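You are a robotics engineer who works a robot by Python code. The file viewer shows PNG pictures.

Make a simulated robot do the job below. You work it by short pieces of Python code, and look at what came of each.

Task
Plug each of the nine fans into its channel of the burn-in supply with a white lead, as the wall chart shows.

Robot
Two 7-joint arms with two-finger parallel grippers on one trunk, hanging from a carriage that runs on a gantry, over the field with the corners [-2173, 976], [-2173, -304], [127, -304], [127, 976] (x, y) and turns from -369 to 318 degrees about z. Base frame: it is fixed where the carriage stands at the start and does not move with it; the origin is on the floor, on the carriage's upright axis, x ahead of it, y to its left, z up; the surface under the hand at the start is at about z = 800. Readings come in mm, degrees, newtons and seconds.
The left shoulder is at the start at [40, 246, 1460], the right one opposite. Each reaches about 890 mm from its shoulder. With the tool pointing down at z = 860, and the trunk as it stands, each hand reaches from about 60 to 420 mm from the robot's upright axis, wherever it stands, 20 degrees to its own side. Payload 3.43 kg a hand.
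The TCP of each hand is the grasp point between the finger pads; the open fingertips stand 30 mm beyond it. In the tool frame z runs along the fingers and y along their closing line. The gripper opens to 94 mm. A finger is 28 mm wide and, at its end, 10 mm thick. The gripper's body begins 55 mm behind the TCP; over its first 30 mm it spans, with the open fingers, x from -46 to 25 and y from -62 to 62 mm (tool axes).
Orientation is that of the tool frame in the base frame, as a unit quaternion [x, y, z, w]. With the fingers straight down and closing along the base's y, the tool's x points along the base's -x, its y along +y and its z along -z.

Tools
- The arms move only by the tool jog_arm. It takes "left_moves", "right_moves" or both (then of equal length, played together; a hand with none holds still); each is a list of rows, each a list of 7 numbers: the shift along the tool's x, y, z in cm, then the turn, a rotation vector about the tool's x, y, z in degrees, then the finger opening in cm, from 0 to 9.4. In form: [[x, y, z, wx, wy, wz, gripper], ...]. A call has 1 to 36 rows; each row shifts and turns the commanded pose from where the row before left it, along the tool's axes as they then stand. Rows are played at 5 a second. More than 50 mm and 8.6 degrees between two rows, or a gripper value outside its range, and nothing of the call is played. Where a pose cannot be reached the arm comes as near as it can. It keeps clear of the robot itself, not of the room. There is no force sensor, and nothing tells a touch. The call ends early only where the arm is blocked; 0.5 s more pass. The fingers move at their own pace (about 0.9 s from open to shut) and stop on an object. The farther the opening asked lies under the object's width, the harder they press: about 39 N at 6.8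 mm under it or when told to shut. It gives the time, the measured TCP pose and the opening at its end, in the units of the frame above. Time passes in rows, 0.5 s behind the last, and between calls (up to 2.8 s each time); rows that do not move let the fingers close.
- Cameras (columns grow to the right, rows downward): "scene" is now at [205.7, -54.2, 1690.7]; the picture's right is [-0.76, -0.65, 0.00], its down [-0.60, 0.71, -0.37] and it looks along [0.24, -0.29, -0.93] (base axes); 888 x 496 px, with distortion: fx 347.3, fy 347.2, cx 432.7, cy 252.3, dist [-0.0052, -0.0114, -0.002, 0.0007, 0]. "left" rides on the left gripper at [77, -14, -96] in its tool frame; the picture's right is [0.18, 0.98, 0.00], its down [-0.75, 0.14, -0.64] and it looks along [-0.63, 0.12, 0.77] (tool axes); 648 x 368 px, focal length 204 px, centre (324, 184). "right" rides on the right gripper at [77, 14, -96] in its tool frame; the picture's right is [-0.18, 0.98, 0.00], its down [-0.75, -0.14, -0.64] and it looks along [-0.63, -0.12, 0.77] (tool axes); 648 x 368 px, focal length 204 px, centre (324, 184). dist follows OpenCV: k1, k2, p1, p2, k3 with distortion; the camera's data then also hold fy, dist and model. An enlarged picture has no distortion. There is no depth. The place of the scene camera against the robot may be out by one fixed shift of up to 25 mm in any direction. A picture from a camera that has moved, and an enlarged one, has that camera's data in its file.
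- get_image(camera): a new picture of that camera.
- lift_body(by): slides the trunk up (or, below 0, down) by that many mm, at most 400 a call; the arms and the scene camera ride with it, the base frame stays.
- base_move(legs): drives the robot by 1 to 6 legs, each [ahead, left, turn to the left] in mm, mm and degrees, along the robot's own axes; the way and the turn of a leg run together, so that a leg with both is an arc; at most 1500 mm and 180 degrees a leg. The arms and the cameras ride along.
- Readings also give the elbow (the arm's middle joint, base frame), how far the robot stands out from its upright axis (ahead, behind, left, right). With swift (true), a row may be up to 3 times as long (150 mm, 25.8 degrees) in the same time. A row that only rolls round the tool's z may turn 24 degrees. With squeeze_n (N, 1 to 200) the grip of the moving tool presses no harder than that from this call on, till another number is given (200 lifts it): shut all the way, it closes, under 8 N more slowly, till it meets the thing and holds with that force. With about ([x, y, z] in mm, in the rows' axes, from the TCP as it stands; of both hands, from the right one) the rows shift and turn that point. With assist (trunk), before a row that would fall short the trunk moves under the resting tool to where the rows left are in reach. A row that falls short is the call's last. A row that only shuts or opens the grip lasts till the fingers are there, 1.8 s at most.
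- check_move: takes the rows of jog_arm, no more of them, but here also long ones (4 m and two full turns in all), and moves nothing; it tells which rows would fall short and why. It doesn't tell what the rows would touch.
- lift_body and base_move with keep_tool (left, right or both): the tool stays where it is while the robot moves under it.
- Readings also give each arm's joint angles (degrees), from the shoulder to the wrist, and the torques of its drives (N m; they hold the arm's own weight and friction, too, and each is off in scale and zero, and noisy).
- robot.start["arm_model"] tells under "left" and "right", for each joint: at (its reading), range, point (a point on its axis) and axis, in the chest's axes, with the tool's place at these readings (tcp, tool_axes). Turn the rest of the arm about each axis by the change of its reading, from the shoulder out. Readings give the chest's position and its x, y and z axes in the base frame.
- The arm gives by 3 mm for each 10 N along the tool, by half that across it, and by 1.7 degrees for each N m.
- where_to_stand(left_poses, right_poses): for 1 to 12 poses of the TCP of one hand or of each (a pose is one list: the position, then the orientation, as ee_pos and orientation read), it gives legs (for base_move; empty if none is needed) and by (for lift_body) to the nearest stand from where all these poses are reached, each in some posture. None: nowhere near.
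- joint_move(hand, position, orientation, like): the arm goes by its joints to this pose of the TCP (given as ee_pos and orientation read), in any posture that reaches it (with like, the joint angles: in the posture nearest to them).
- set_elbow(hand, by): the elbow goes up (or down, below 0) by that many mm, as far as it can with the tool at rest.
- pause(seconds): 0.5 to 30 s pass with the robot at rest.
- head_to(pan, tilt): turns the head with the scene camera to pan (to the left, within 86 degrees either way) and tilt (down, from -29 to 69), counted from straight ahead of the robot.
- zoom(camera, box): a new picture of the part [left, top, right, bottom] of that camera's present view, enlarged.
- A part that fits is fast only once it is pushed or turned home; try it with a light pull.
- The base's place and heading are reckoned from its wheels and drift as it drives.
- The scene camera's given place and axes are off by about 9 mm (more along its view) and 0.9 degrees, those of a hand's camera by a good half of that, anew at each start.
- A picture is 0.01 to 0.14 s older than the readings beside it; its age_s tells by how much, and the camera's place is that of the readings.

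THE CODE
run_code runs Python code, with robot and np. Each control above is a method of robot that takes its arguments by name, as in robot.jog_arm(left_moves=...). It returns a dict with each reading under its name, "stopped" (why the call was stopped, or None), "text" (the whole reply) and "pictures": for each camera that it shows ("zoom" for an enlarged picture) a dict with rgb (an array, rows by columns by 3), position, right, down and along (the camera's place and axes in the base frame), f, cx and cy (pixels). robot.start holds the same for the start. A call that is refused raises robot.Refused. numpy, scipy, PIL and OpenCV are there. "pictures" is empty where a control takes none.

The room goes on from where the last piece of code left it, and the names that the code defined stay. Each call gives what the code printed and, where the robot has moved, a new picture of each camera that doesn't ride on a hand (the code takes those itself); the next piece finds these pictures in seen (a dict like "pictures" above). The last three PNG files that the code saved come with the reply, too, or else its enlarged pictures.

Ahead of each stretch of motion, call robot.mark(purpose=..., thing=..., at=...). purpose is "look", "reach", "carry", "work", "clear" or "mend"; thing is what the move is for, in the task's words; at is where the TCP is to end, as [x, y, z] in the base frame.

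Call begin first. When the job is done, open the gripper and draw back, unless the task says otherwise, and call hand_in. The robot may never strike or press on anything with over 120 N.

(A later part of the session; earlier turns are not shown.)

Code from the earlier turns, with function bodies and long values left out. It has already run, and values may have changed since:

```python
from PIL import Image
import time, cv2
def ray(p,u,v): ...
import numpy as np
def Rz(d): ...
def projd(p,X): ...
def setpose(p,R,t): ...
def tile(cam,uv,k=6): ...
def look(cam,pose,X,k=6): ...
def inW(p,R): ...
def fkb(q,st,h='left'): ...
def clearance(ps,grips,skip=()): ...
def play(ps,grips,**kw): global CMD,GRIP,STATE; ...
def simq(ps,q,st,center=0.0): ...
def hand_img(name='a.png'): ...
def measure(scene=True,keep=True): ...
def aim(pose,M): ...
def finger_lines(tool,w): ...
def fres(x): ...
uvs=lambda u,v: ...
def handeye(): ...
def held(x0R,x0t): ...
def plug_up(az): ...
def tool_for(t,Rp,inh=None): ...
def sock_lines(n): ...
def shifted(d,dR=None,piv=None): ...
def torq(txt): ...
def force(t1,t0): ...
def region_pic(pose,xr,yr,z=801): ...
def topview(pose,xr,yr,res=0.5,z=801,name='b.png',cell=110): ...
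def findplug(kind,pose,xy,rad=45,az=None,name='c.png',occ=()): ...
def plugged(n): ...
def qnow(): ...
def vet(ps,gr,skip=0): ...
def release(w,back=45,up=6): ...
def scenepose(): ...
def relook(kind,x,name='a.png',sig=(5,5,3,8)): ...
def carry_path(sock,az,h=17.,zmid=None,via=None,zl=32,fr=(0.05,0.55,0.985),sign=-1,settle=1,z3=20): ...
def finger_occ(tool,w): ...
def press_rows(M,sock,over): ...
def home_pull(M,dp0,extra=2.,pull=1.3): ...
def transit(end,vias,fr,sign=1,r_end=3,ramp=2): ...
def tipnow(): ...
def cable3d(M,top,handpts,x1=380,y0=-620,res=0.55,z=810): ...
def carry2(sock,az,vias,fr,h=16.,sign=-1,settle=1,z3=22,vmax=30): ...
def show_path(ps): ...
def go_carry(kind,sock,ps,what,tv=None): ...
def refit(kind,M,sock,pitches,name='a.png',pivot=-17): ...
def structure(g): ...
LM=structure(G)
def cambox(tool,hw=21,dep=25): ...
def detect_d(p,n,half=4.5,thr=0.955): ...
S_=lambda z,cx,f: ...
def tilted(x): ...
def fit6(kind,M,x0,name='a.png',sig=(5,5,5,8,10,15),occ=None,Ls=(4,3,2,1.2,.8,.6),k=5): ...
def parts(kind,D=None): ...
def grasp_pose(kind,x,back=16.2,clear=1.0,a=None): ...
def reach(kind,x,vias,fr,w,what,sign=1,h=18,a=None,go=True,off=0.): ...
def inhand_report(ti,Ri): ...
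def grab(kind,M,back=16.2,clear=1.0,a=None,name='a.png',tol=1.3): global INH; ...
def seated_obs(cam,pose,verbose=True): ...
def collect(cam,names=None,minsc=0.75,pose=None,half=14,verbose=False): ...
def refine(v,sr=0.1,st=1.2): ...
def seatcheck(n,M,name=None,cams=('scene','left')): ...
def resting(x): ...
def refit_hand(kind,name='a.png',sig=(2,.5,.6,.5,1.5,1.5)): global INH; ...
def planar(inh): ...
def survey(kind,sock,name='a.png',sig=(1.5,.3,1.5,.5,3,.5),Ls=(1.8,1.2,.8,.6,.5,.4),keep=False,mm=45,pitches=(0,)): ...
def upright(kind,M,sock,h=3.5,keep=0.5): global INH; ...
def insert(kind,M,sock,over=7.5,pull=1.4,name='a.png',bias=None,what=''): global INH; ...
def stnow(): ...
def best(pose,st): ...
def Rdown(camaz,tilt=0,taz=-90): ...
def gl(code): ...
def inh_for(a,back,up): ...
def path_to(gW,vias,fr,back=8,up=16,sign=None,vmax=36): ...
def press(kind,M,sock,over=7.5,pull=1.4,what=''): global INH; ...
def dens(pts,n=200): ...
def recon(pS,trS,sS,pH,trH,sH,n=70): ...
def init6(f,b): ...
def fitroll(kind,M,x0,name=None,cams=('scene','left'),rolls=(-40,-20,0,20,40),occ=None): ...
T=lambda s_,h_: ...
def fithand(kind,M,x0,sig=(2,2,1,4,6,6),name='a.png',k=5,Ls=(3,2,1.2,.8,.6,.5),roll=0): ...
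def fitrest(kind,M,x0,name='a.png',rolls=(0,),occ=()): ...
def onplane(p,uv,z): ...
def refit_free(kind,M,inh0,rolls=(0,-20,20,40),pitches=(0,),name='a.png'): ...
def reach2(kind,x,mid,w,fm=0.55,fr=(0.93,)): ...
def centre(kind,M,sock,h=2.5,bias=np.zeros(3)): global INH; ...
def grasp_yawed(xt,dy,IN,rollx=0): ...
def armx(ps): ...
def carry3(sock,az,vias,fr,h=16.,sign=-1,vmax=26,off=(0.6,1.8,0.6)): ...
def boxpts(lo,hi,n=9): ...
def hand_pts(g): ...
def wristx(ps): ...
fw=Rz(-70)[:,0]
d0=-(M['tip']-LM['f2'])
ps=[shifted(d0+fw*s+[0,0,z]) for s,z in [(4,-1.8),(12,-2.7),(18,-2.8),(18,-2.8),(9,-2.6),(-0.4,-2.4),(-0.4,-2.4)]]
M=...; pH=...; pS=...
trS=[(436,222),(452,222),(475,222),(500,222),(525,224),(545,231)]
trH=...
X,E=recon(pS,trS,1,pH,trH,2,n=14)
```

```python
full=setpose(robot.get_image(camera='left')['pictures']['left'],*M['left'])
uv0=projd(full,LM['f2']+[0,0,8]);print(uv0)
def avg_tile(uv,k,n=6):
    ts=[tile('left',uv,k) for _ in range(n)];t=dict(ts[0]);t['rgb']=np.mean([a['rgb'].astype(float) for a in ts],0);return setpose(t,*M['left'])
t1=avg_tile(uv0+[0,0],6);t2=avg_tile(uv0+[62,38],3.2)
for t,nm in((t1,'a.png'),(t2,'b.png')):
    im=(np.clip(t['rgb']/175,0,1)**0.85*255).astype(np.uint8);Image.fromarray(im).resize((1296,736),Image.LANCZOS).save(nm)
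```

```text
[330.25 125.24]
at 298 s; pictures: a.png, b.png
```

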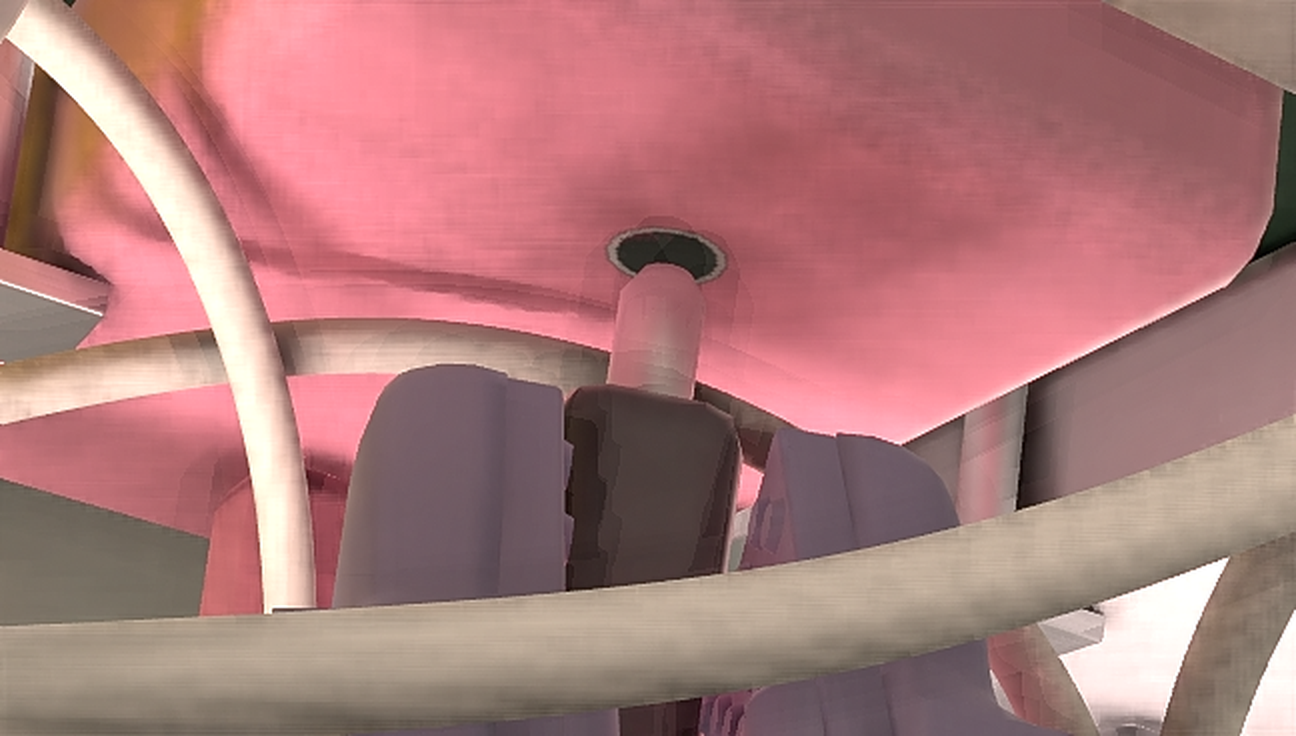

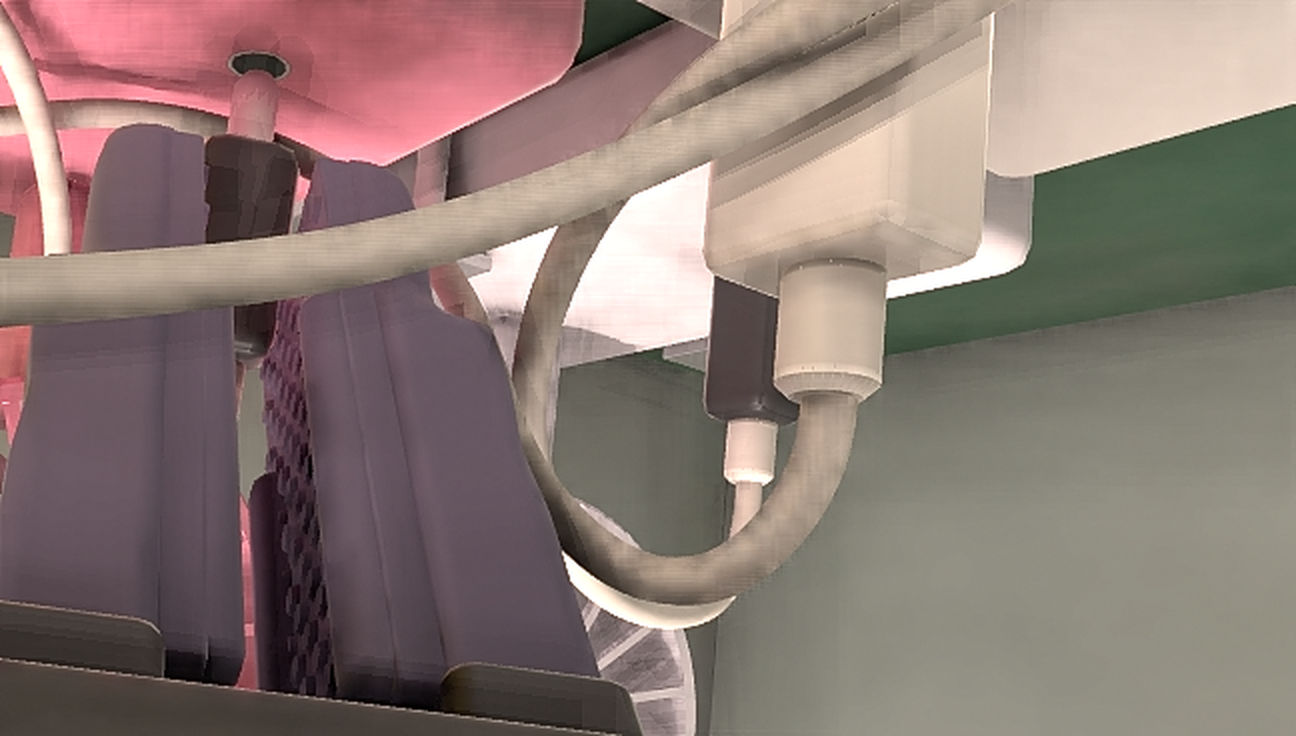

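```python
from scipy.optimize import least_squares
lat=np.array([-fw[1],fw[0],0])*np.sign(-fw[1])
def onplane(p,uv,z):
    o,d_=ray(p,*uv);return o+d_*((z-o[2])/d_[2])
print('socket seen at',onplane(t1,(666/2,256/2),LM['f2'][2])-LM['f2'])
offs=onplane(t1,(666/2,256/2),LM['f2'][2])-LM['f2']
g=t1['rgb'].mean(2);g=cv2.GaussianBlur(g,(0,0),1.0)
sh=[]
for u in list(range(140,305,12))+list(range(356,392,8)):
    v0=int(np.interp(u,[120,200,300,350,395],[125,138,157,168,188]));col=g[v0-14:v0+15,u-2:u+3].mean(1);bg=np.linspace(col[:3].mean(),col[-3:].mean(),len(col));dd=np.clip(bg-col,0,None)**2
    sh.append((u,v0-14+(dd*np.arange(len(col))).sum()/max(dd.sum(),1e-6),np.sqrt(dd.max())))
sh=np.array(sh);S=np.array([onplane(t1,s_[:2],LM['f2'][2])-LM['f2']-offs for s_ in sh]);print(np.c_[sh,S@lat,S@fw].round(1))
Xr=X-LM['f2'];print(np.c_[Xr@lat,Xr@fw,Xr[:,2]].round(1))
im=(np.clip((t1['rgb'][80:260,80:480].mean(2)-80)/45,0,1)*255).astype(np.uint8);Image.fromarray(im).resize((1200,540),Image.LANCZOS).save('a.png')
# widths
def width(t,uv,n,L=24):
    n=np.array(n,float);n/=np.linalg.norm(n);s_=np.arange(-L,L,0.25);pr=[]
    for k in (-2,-1,0,1,2):
        P=np.array(uv)+k*np.array([-n[1],n[0]])+s_[:,None]*n;pr.append(cv2.remap(t['rgb'].astype(np.float32),P[None,:,0].astype(np.float32),P[None,:,1].astype(np.float32),cv2.INTER_LINEAR)[0])
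    pr=np.mean(pr,0);gr=np.linalg.norm(np.gradient(pr,axis=0),axis=1);h=len(s_)//2;a_=s_[:h-24][gr[:h-24].argmax()];b_=s_[h+24:][gr[h+24:].argmax()];return b_-a_,(a_+b_)/2
for uv,n in(((40,189),(0.22,1)),((80,182),(0.17,1)),((165,173),(0,1)),((185,173),(0,1)),((379,219),(-0.47,1))):
    w,c=width(t1,uv,n);print(uv,w,c,'depth',3.49*t1['f']/w)
print('pin depth',(M['tip']+[0,0,5]-np.array(t1['position']))@np.array(t1['along']),[(x_-np.array(t1['position']))@np.array(t1['along']) for x_ in X[:7]],[projd(t1,x_).round() for x_ in X[:7]])
```

```text
socket seen at [ 0.62 -1.1   0.  ]
[[140.  129.   32.3 -24.6  10.7]
 [152.  131.3  19.2 -23.   10.7]
 [164.  130.7  22.2 -21.4   9.9]
 [176.  132.5  28.7 -19.8   9.8]
 [188.  134.7  36.2 -18.2   9.7]
 [200.  136.8  39.9 -16.5   9.7]
 [212.  139.3  41.9 -14.9   9.7]
 [224.  141.   48.4 -13.3   9.6]
 [236.  143.4  49.  -11.6   9.6]
 [248.  145.1  48.  -10.    9.4]
 [260.  147.1  39.6  -8.4   9.3]
 [272.  149.1  33.9  -6.7   9.3]
 [284.  150.5  32.9  -5.1   9. ]
 [296.  153.8  29.7  -3.4   9.3]
 [356.  166.2   3.9   5.1   9.7]
 [364.  166.1   2.2   6.1   9.2]
 [372.  167.4   2.    7.2   9.1]
 [380.  174.5   1.6   8.7  10.8]
 [388.  170.6   1.8   9.5   9.2]]
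[[-10.9   6.6   6. ]
 [-14.6   7.3   6.2]
 [-18.6   7.4   7. ]
 [-22.8   7.2   8.3]
 [-26.9   7.    9.7]
 [-31.2   6.6  11.5]
 [-35.5   6.1  13.3]
 [-40.    5.4  15.5]
 [-44.5   4.4  18.1]
 [-49.3   2.8  21.3]
 [-54.1   1.1  24.3]
 [-58.8  -0.9  27.3]
 [-63.3  -2.9  29.4]
 [-67.5  -4.9  30.7]]
(40, 189) 28.25 -0.375 depth 151.23745132743366
(80, 182) 28.5 -0.5 depth 149.91080701754387
(165, 173) 28.25 -0.375 depth 151.23745132743366
(185, 173) 27.0 -1.25 depth 158.2391851851852
(379, 219) 28.75 0.125 depth 148.6072347826087
pin depth 152.83638322123647 [np.float64(160.68317631350203), np.float64(160.7890119480324), np.float64(160.31652369132001), np.float64(159.40707645894645), np.float64(158.46773358116457), np.float64(157.23705430593483), np.float64(155.98033917161058)] [array([237., 173.]), array([209., 171.]), array([178., 172.]), array([145., 175.]), array([111., 179.]), array([ 75., 184.]), array([ 39., 190.])]
at 298 s; pictures: a.png
```

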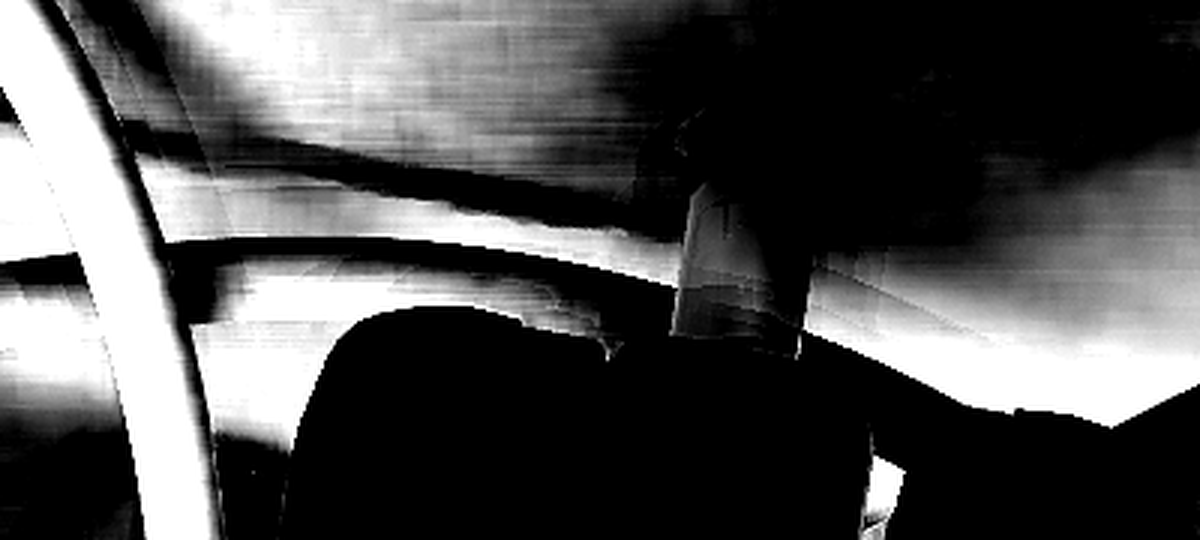

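```python
INH=M['inh'];d0=-(M['tip']-LM['f2'])+offs;d0[2]=0;print(d0)
ps=[shifted(d0+fw*s+lat*l+[0,0,z]) for s,l,z in [(5,-1,-0.4),(17,-3,-0.5),(26,-4,-0.5),(26,-4,-0.5),(15,-2,-0.4),(4,0,0),(0.3,0,0),(0.3,0,0)]]
vet(ps,11);print(clearance([ps[2]],[11]))
p_,R_=inW(*ps[2]);F=hand_pts(11)['finger']@R_.T+p_
F=F[np.argsort(F[:,1])[:4]];print(F.round())
```

```text
[ 1.83 -3.3   0.  ]
8 rows; every row is in reach {'finger': (-0.3, 'head2', 2), 'body': (25.7, 'plug_c1', 1), 'cam': (12.6, 'plug_c2', 3)}
{'finger': (0.0, 'head2', 0), 'body': (25.9, 'plug_c1', 0), 'cam': (12.6, 'plug_c2', 0)}
[[ 581. -569.  859.]
 [ 585. -567.  859.]
 [ 580. -566.  862.]
 [ 580. -566.  856.]]
at 298 s; pictures: scene
```

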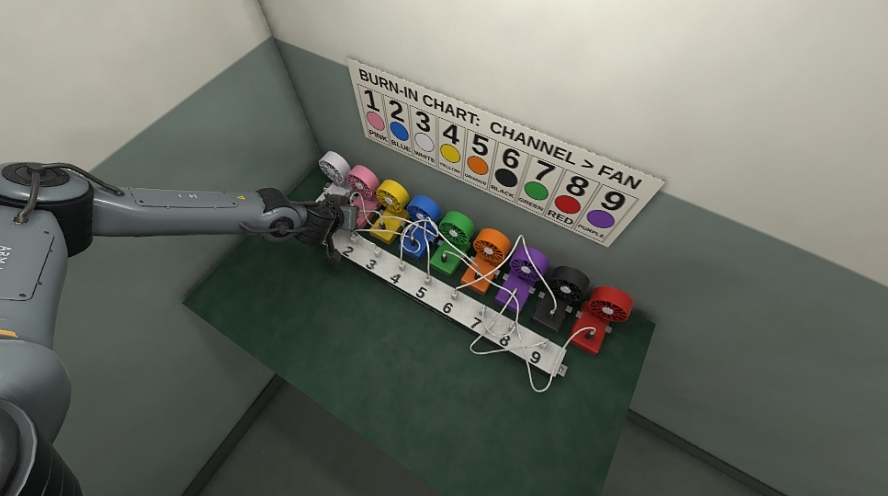

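```python
d0=-(M['tip']-LM['f2'])+0.5*offs;d0[2]=0
ps=[shifted(d0+fw*s+lat*l+[0,0,z]) for s,l,z in [(5,1,-0.5),(16,3,-0.7),(23.5,4,-0.7),(23.5,4,-0.7),(14,3,-0.6),(4,1,-0.4),(0.6,0,-0.4),(0.6,0,-0.4)]]
if vet(ps,11):
    robot.mark(purpose='mend',thing='push the lead out from under the barrel plug at the pink fan',at=ps[-1][0].tolist())
    play(ps,0);M=survey('b','f2',sig=(1,.3,1,.5,1,.5))
    pH=look('left',M['left'],LM['f2']+[-18,0,10],2.6);pS=look('scene',M['scene'],LM['f2']+[-20,0,8],6)
    Image.fromarray(pH['rgb']).resize((pH['rgb'].shape[1]*2,pH['rgb'].shape[0]*2),Image.LANCZOS).save('b.png')
    Image.fromarray(pS['rgb']).save('c.png')
```

```text
8 rows; every row is in reach {'finger': (5.3, 'head2', 2), 'body': (25.5, 'plug_c1', 3), 'cam': (14.9, 'plug_c2', 2)}
t 299.5 stopped None err [-2.04  1.94  0.62] [0.04 0.02 0.16] grip 11.0 q [58.0, 66.1, -101.4, 88.9, -9.8, -34.9, 113.8] elbow [642.5, -150.1, 1263.9] chest z 1357.0
seated f3 [-1.03  0.01 -2.69] [(205, 0.55)]
seated f1 [ 1.67  2.11 -1.19] [(164, 0.39)]
seated c2 [0.19 1.22 2.52] [(181, 0.59)]
seated c1 [1.95 2.07 0.8 ] [(200, 0.39)]
landmarks (2, 0.37) (25, 0.43) tool - commanded [-2.91 -1.09 -1.8 ] [-0.02  0.07  0.07]
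fit [-0.14 -0.03  0.26 -0.05  0.23 -0.12] [0.27 0.13 0.55 0.49 0.74 0.38] [(90, 0.53), (17, 0.65)]
tip - socket [ 0.88 -2.05  2.65] face - socket [ 0.76 -2.14 12.2 ] axis [  0.71   0.56 -57.29] width dir [-53.76 -19.8   -0.86]
at 300 s; pictures: scene, a.png, b.png, c.png
```

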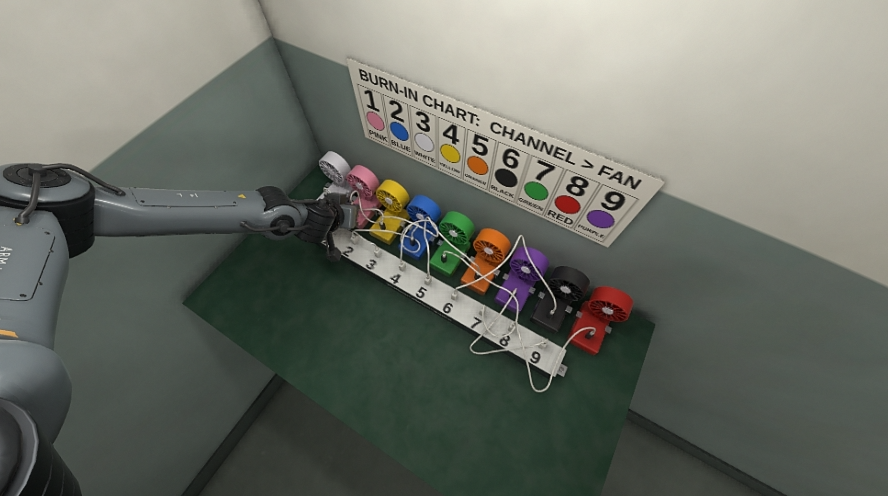

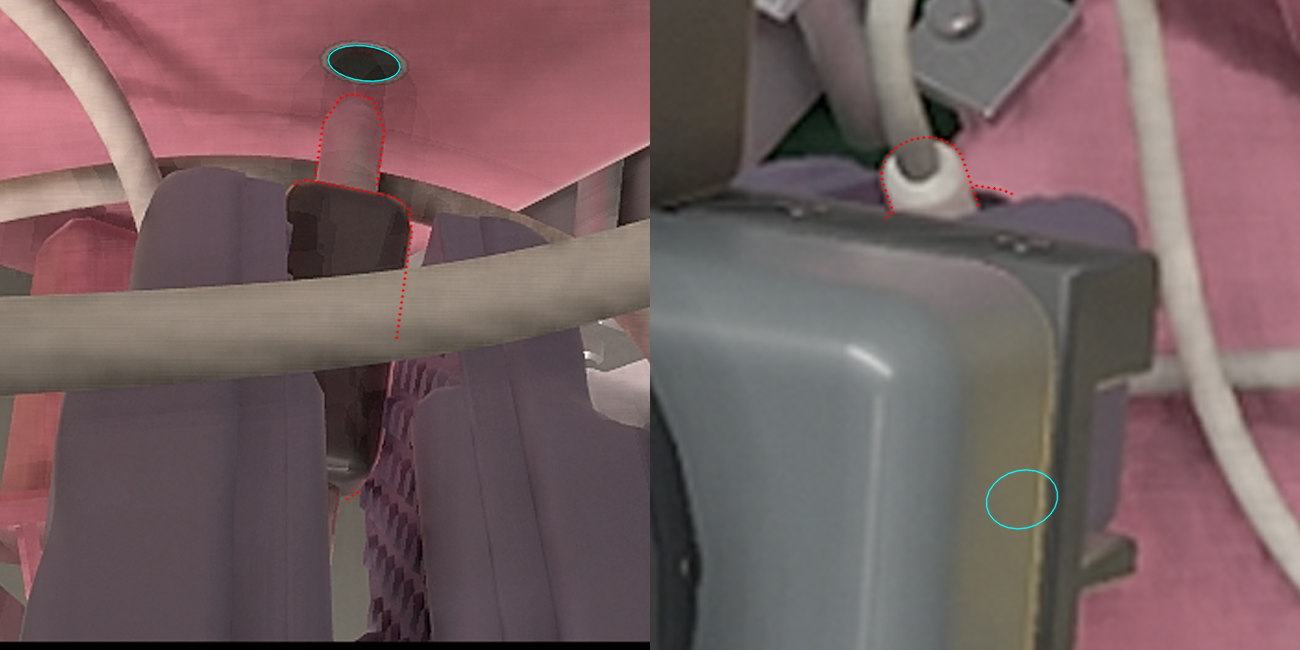

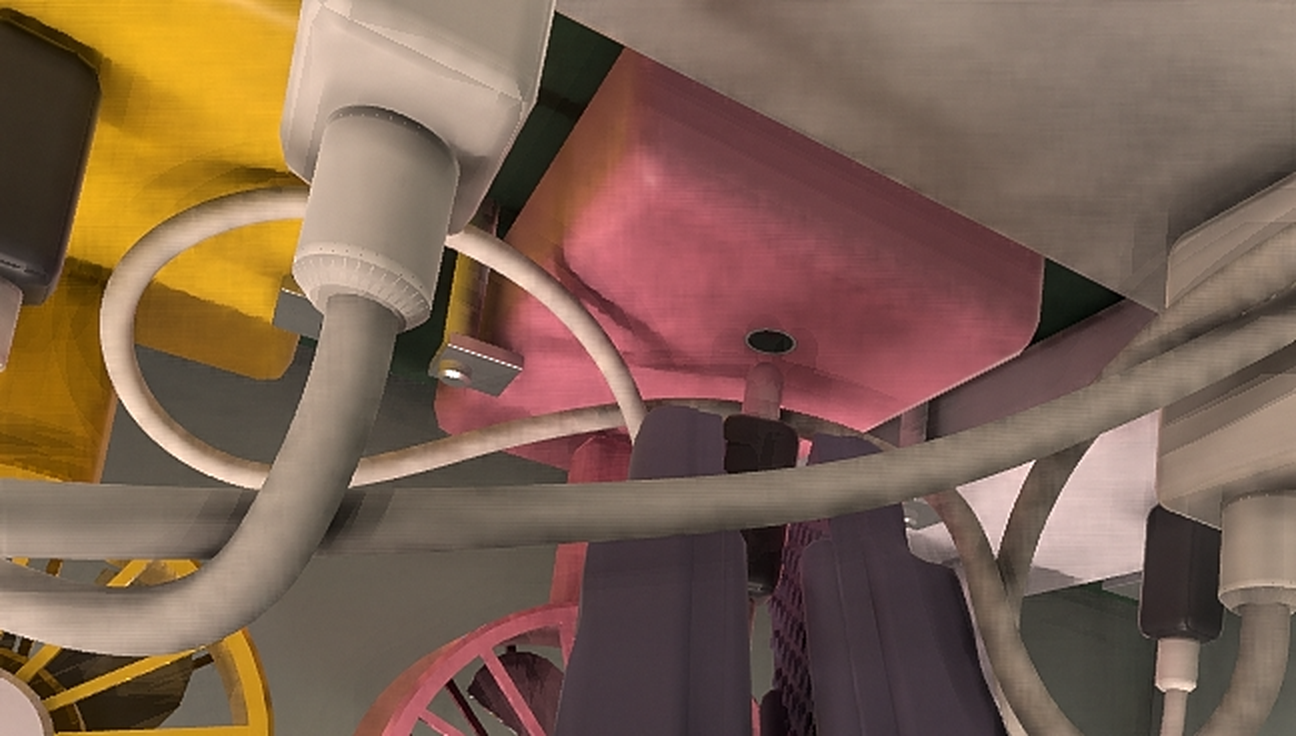

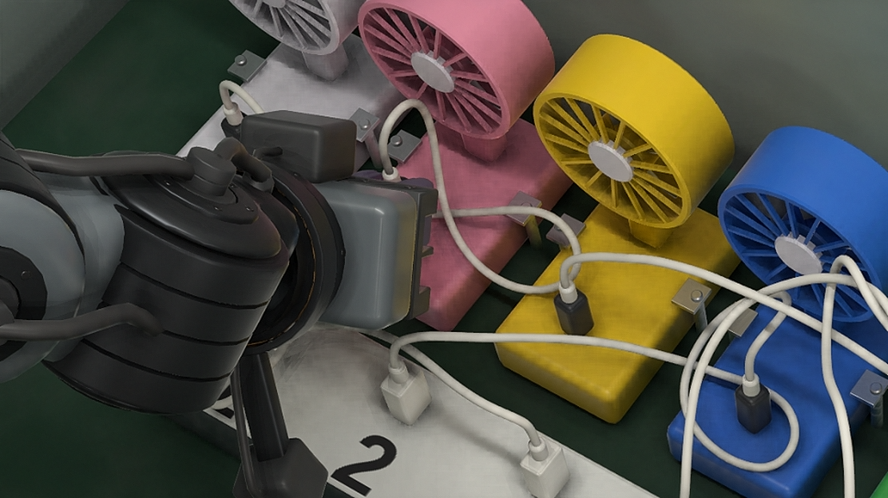

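```python
trS=[(433,215),(455,214),(480,212),(505,210),(530,210),(552,217)]
trH=[(880,447),(830,426),(785,413),(745,408),(700,408),(650,411),(600,417),(550,426),(500,438),(440,454),(390,466),(340,474),(270,475),(200,451),(140,397)]
X,E=recon(pS,trS,1,pH,trH,2,n=14);Xr=X-LM['f2'];print(np.c_[Xr@lat,Xr@fw,Xr[:,2],E].round(1))
for uv in [(700,408),(745,408),(785,413),(830,426),(880,447)]:
    o,d_=ray(pH,uv[0]/2,uv[1]/2)
    Y=[o+d_*(((LM['f2']-o)@fw+s)/(d_@fw))-LM['f2'] for s in (6,8,10,12)];print(uv,[(round(y@lat,1),round(y@fw,1),round(y[2],1)) for y in Y])
trS=[(441,190),(450,225),(466,252),(490,275),(520,288)]
trH=[(650,450),(635,410),(612,360),(578,310),(530,270),(490,247),(450,230),(380,210),(305,203),(240,207)]
X,E=recon(pS,trS,1,pH,trH,2,n=10);Xr=X-LM['f2'];print(np.c_[Xr@lat,Xr@fw,Xr[:,2],E].round(1))
print(onplane(pH,(770/2,342/2),LM['f2'][2])-LM['f2'])
```

```text
[[ -9.6   8.6   8.5   0.2]
 [-13.9   9.    9.3   0.1]
 [-18.3   9.2  10.6   0.1]
 [-22.7   9.3  12.    0.1]
 [-27.1   9.5  13.5   0. ]
 [-31.7   9.4  15.4   0. ]
 [-36.4   9.   17.8   0. ]
 [-41.1   8.5  20.2   0.1]
 [-45.9   7.9  22.8   0.1]
 [-50.6   7.2  25.3   0. ]
 [-55.2   6.7  27.1   0.1]
 [-59.8   5.7  28.9   0. ]
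 [-64.2   4.5  30.    0.1]
 [-68.4   3.1  30.2   0.1]]
(700, 408) [(np.float64(-8.3), np.float64(6.0), np.float64(9.1)), (np.float64(-8.2), np.float64(8.0), np.float64(8.3)), (np.float64(-8.0), np.float64(10.0), np.float64(7.4)), (np.float64(-7.9), np.float64(12.0), np.float64(6.5))]
(745, 408) [(np.float64(-1.7), np.float64(6.0), np.float64(7.9)), (np.float64(-1.5), np.float64(8.0), np.float64(7.0)), (np.float64(-1.3), np.float64(10.0), np.float64(6.1)), (np.float64(-1.1), np.float64(12.0), np.float64(5.2))]
(785, 413) [(np.float64(4.3), np.float64(6.0), np.float64(7.5)), (np.float64(4.6), np.float64(8.0), np.float64(6.6)), (np.float64(4.9), np.float64(10.0), np.float64(5.7)), (np.float64(5.2), np.float64(12.0), np.float64(4.9))]
(830, 426) [(np.float64(11.3), np.float64(6.0), np.float64(8.3)), (np.float64(11.7), np.float64(8.0), np.float64(7.4)), (np.float64(12.1), np.float64(10.0), np.float64(6.5)), (np.float64(12.4), np.float64(12.0), np.float64(5.6))]
(880, 447) [(np.float64(19.2), np.float64(6.0), np.float64(10.1)), (np.float64(19.7), np.float64(8.0), np.float64(9.3)), (np.float64(20.2), np.float64(10.0), np.float64(8.4)), (np.float64(20.7), np.float64(12.0), np.float64(7.6))]
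[[-11.3  18.6  13.8   3.5]
 [-14.8  11.   14.2   0.1]
 [-17.6   6.   11.2   0.1]
 [-20.8   1.9   7.6   0. ]
 [-24.7  -1.8   4.2   0.1]
 [-29.4  -5.5   1.8   0. ]
 [-35.1  -9.3   0.7   0. ]
 [-41.4 -12.7   0.4   0.1]
 [-48.  -15.2   0.7   0.1]
 [-55.1 -16.7   1.5   0.1]]
[ 0.05 -0.15  0.  ]
at 300 s; pictures: none, as the robot has not moved
```

```python
M=insert('b',M,'f2',over=7.5,bias=-0.5*fw+[0,0,0.2],what='the barrel plug in the pink fan')
pH=look('left',M['left'],LM['f2']+[0,0,5],5);pS=look('scene',M['scene'],LM['f2']+[-20,0,8],6)
Image.fromarray((np.clip(pH['rgb']/175,0,1)**0.85*255).astype(np.uint8)).resize((1296,736),Image.LANCZOS).save('b.png');Image.fromarray(pS['rgb']).save('c.png')
```

```text
t 301.6 stopped None err [-2.19 -0.58  1.12] [-0.06 -0.04  0.27] grip 10.8 q [56.5, 65.3, -101.1, 87.7, -8.3, -34.8, 113.2] elbow [639.9, -147.8, 1260.0] chest z 1356.7
force [0.01 2.01 1.82]
seated f3 [-0.98  0.39 -2.24] [(199, 0.54)]
seated f1 [ 0.99  1.64 -0.02] [(164, 0.3)]
seated c2 [-0.17  1.34  1.37] [(241, 0.6)]
seated c1 [0.73 1.93 0.38] [(193, 0.54)]
landmarks (3, 0.28) (25, 0.43) tool - commanded [-2.46 -1.2  -0.74] [-0.08 -0.01  0.15]
fit [ 0.03  0.15 -0.13 -0.02 -0.06 -0.08] [0.31 0.11 0.6  0.49 1.17 0.42] [(54, 0.7), (18, 0.67)]
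tip - socket [ 0.3   0.18 -6.89] face - socket [0.16 0.08 2.66] axis [  0.84   0.58 -57.29] width dir [-53.73 -19.89  -0.99]
give [ 0.45 -0.11  1.06]
at 302 s; pictures: scene, a.png, b.png, c.png
```

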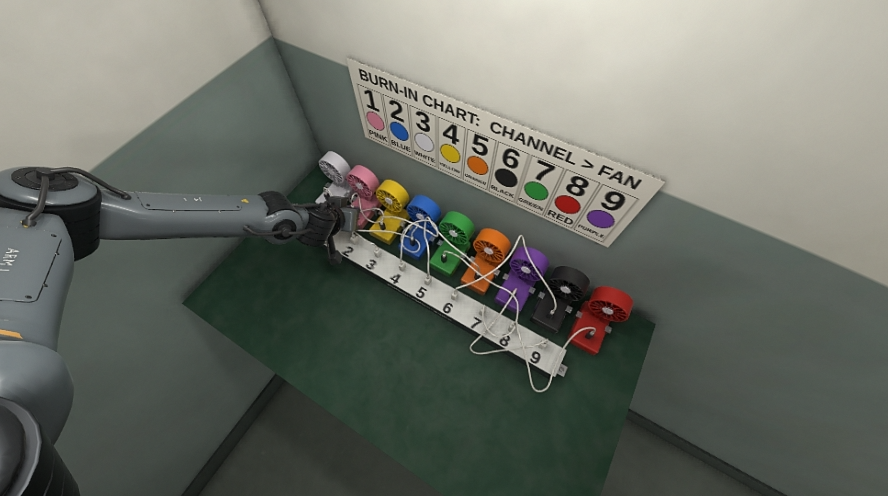

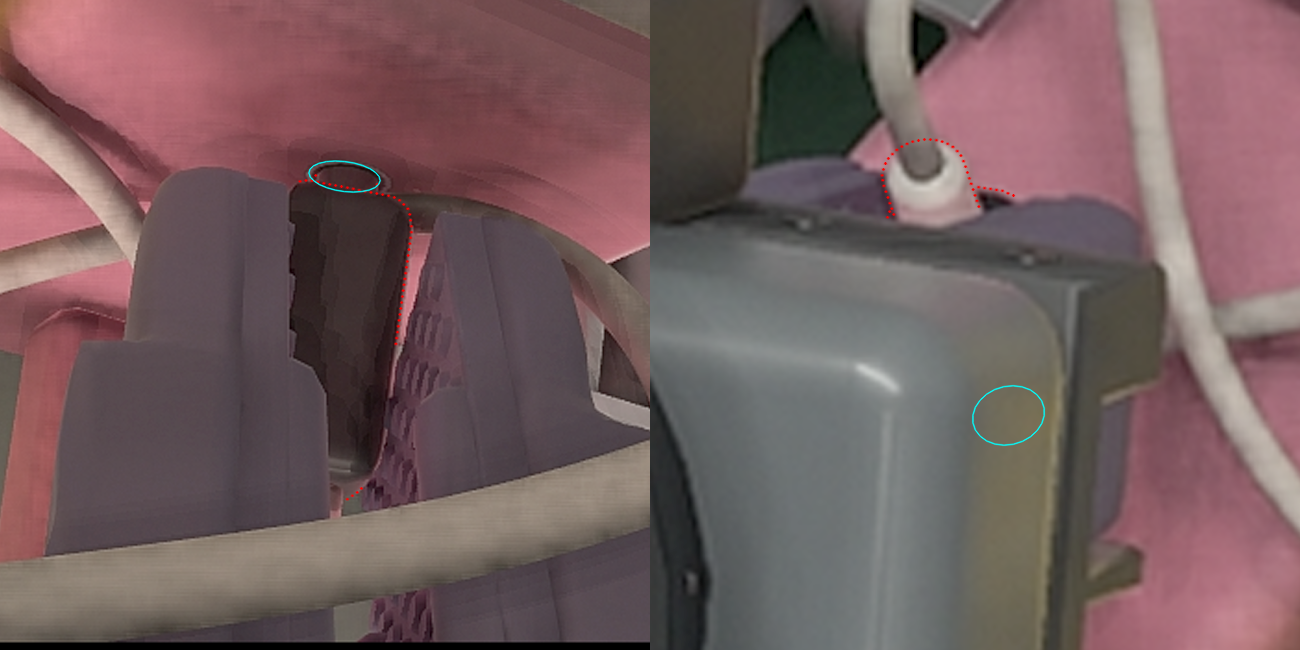

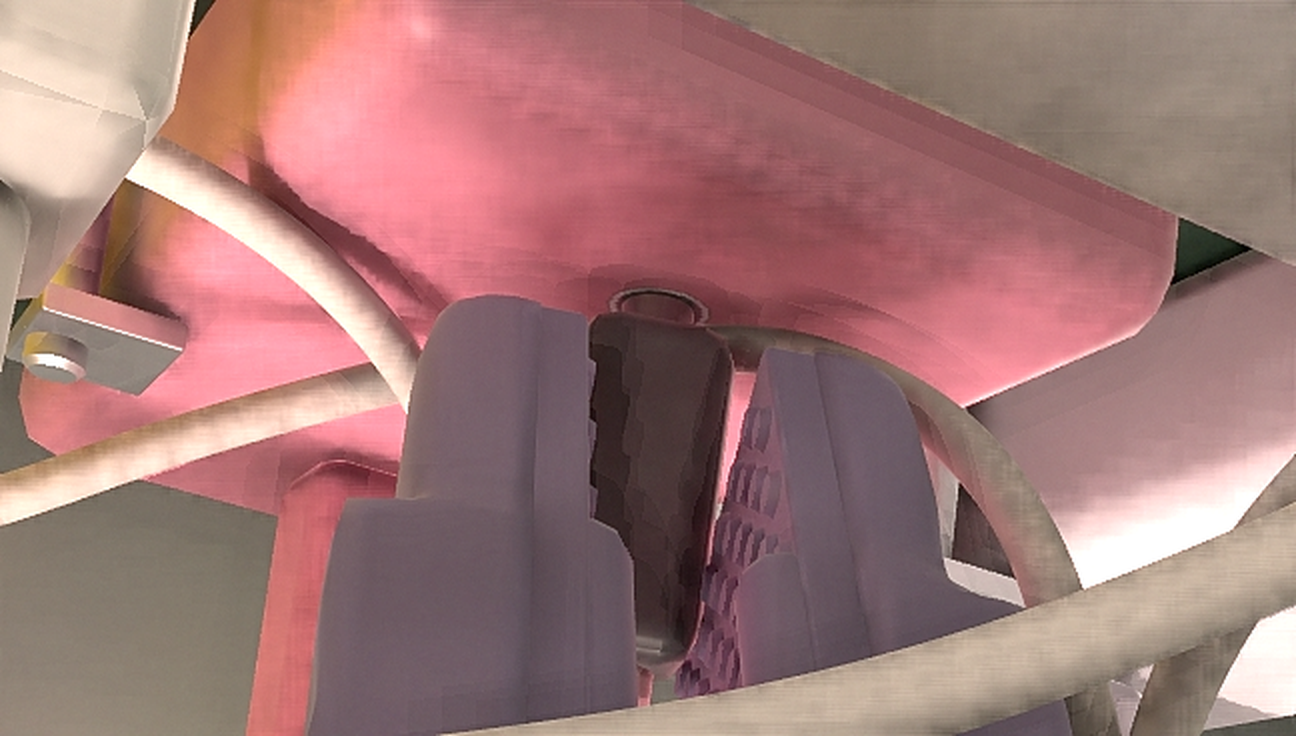

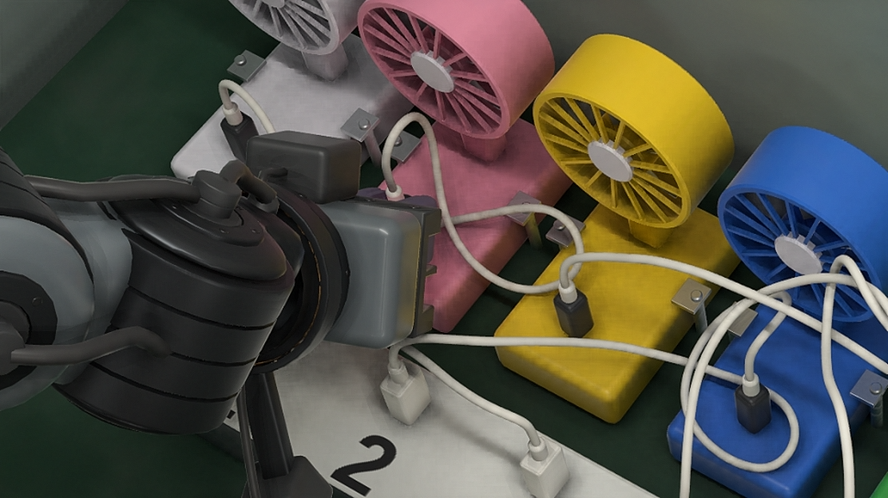

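```python
print('socket seen',onplane(pH,(659/2,306/2),LM['f2'][2])-LM['f2'])
for uv in [(742,350),(800,352),(860,368),(920,402),(980,460),(1030,530),(1060,590),(370,387),(250,420),(100,470)]:
    o,d_=ray(pH,uv[0]/2,uv[1]/2)
    Y=[o+d_*(((LM['f2']-o)@fw+s)/(d_@fw))-LM['f2'] for s in (-10,-5,0,3,6,9)];print(uv,[np.round([y@lat,y@fw,y[2]],1).tolist() for y in Y])
t1=avg_tile(projd(setpose(robot.get_image(camera='left')['pictures']['left'],*M['left']),LM['f2']+[0,0,3]),6)
cr=t1['rgb'][120:270,220:500];Image.fromarray((np.clip(cr/150,0,1)**0.8*255).astype(np.uint8)).resize((1400,750),Image.LANCZOS).save('a.png')
t2=avg_tile(uv0+[62,38],3.2);Image.fromarray((np.clip(t2['rgb']/175,0,1)**0.85*255).astype(np.uint8)).resize((1296,736),Image.LANCZOS).save('b.png')
```

```text
socket seen [0.38 0.2  0.  ]
(742, 350) [[5.4, -10.0, 6.5], [6.2, -5.0, 4.4], [7.1, 0.0, 2.2], [7.6, 3.0, 1.0], [8.1, 6.0, -0.3], [8.7, 9.0, -1.6]]
(800, 352) [[9.5, -10.0, 5.9], [10.5, -5.0, 3.7], [11.5, -0.0, 1.6], [12.1, 3.0, 0.3], [12.8, 6.0, -1.0], [13.4, 9.0, -2.3]]
(860, 368) [[13.9, -10.0, 6.3], [15.1, -5.0, 4.1], [16.3, 0.0, 2.0], [17.0, 3.0, 0.7], [17.7, 6.0, -0.6], [18.4, 9.0, -1.9]]
(920, 402) [[18.5, -10.0, 8.0], [19.9, -5.0, 5.9], [21.2, -0.0, 3.8], [22.0, 3.0, 2.6], [22.8, 6.0, 1.3], [23.6, 9.0, 0.1]]
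(980, 460) [[23.3, -10.0, 11.4], [24.8, -5.0, 9.5], [26.4, 0.0, 7.5], [27.3, 3.0, 6.4], [28.2, 6.0, 5.2], [29.1, 9.0, 4.0]]
(1030, 530) [[27.4, -10.0, 15.9], [29.1, -5.0, 14.1], [30.8, 0.0, 12.3], [31.8, 3.0, 11.3], [32.9, 6.0, 10.2], [33.9, 9.0, 9.1]]
(1060, 590) [[30.1, -10.0, 19.9], [31.9, -5.0, 18.2], [33.6, -0.0, 16.6], [34.7, 3.0, 15.6], [35.8, 6.0, 14.6], [36.9, 9.0, 13.7]]
(370, 387) [[-19.8, -10.0, 13.8], [-19.9, -5.0, 11.9], [-19.9, 0.0, 10.1], [-20.0, 3.0, 8.9], [-20.0, 6.0, 7.8], [-20.1, 9.0, 6.7]]
(250, 420) [[-27.4, -10.0, 17.5], [-27.7, -5.0, 15.8], [-28.1, 0.0, 14.0], [-28.3, 3.0, 13.0], [-28.5, 6.0, 12.0], [-28.7, 9.0, 11.0]]
(100, 470) [[-36.5, -10.0, 22.6], [-37.2, -5.0, 21.1], [-37.9, 0.0, 19.5], [-38.4, 3.0, 18.6], [-38.8, 6.0, 17.7], [-39.2, 9.0, 16.8]]
at 302 s; pictures: a.png, b.png
```

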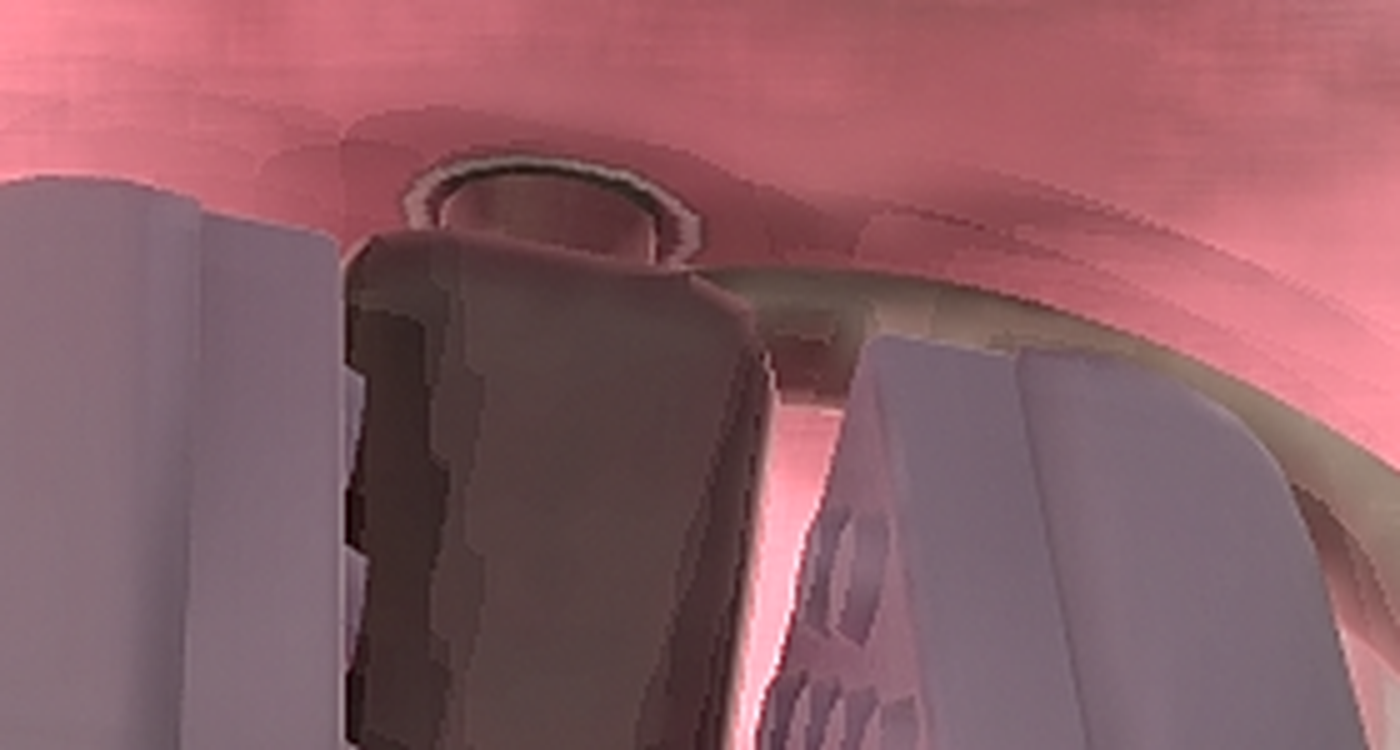

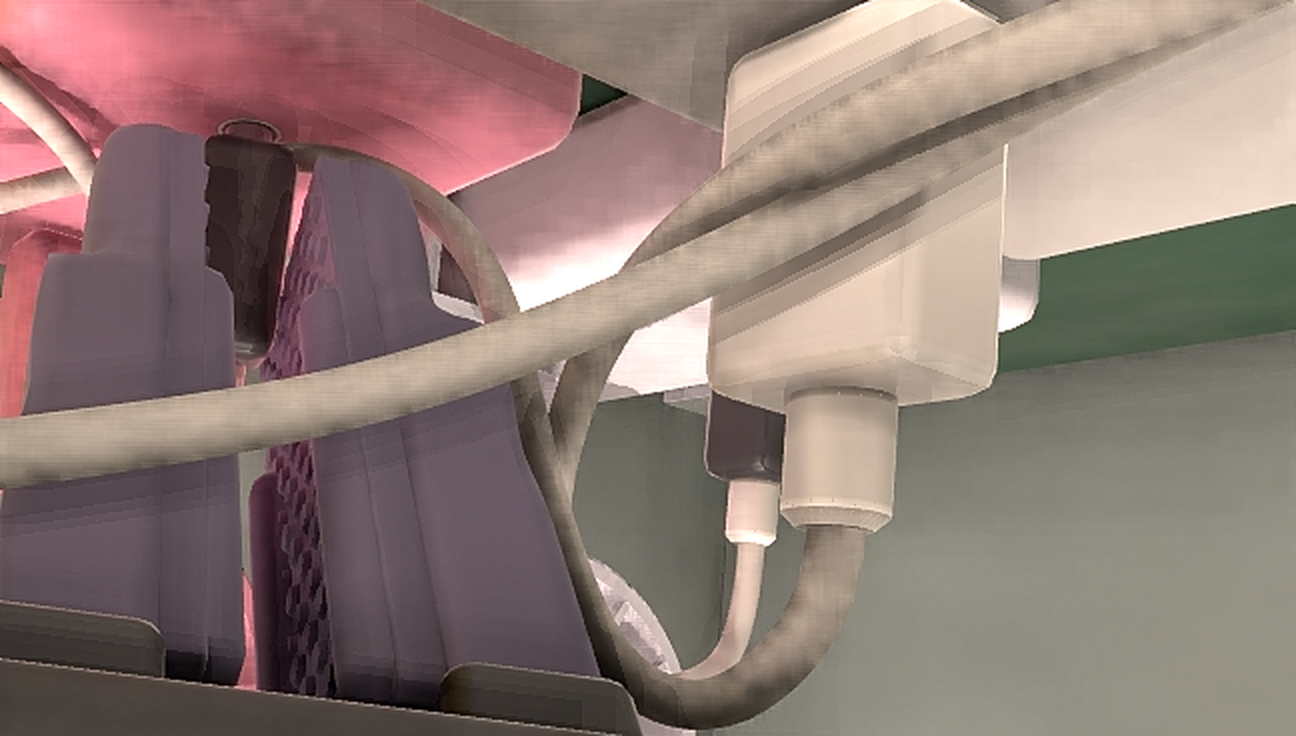

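```python
INH=M['inh'];d0=-(M['tip']-LM['f2']);print(d0)
up=np.array([0,0,1.])
ps=[shifted([0,0,3]),shifted([0,0,10]),shifted(d0*[0.5,0.5,1]+up*11),shifted(d0+fw*6+up*14),shifted(d0+fw*15+up*13),shifted(d0+fw*18+up*7),shifted(d0+fw*18+up*3),shifted(d0+fw*18+up*3)]
if vet(ps,11):
    robot.mark(purpose='mend',thing='lift the barrel plug off the pinched lead and step behind the lead',at=ps[-1][0].tolist())
    play(ps,0);M=survey('b','f2',sig=(1,.3,1,.5,1,.5))
    pH=look('left',M['left'],LM['f2']+[-10,-5,10],2.6);pS=look('scene',M['scene'],LM['f2']+[-20,0,8],6)
    Image.fromarray(pH['rgb']).resize((pH['rgb'].shape[1]*2,pH['rgb'].shape[0]*2),Image.LANCZOS).save('b.png')
    Image.fromarray(pS['rgb']).save('c.png')
```

```text
[-0.3  -0.18  6.89]
8 rows; every row is in reach {'finger': (6.9, 'plug_c1', 0), 'body': (18.2, 'plug_c2', 0), 'cam': (19.3, 'plug_c2', 6)}
t 303.5 stopped None err [-1.45  0.41  0.93] [-0.04  0.02 -0.02] grip 10.8 q [58.8, 64.4, -101.2, 85.6, -10.9, -33.1, 114.1] elbow [634.8, -160.2, 1259.7] chest z 1357.2
seated f3 [-1.93  0.26 -1.48] [(223, 0.52)]
seated f1 [ 0.13  1.98 -1.12] [(168, 0.46)]
seated c1 [-0.47  2.73 -0.94] [(214, 0.41)]
seated f2 [1.38 0.33 0.15] [(154, 0.15)]
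landmarks (1, 0.02) (25, 0.31) tool - commanded [-2.75 -0.04 -1.71] [ 0.03 -0.01  0.03]
fit [-0.26  0.1   0.22 -0.    0.31  0.04] [0.45 0.11 0.57 0.5  0.84 0.38] [(90, 0.3), (17, 0.65)]
tip - socket [  5.67 -15.61   2.25] face - socket [  5.52 -15.68  11.8 ] axis [  0.91   0.38 -57.29] width dir [-53.77 -19.78  -0.98]
at 303 s; pictures: scene, a.png, b.png, c.png
```

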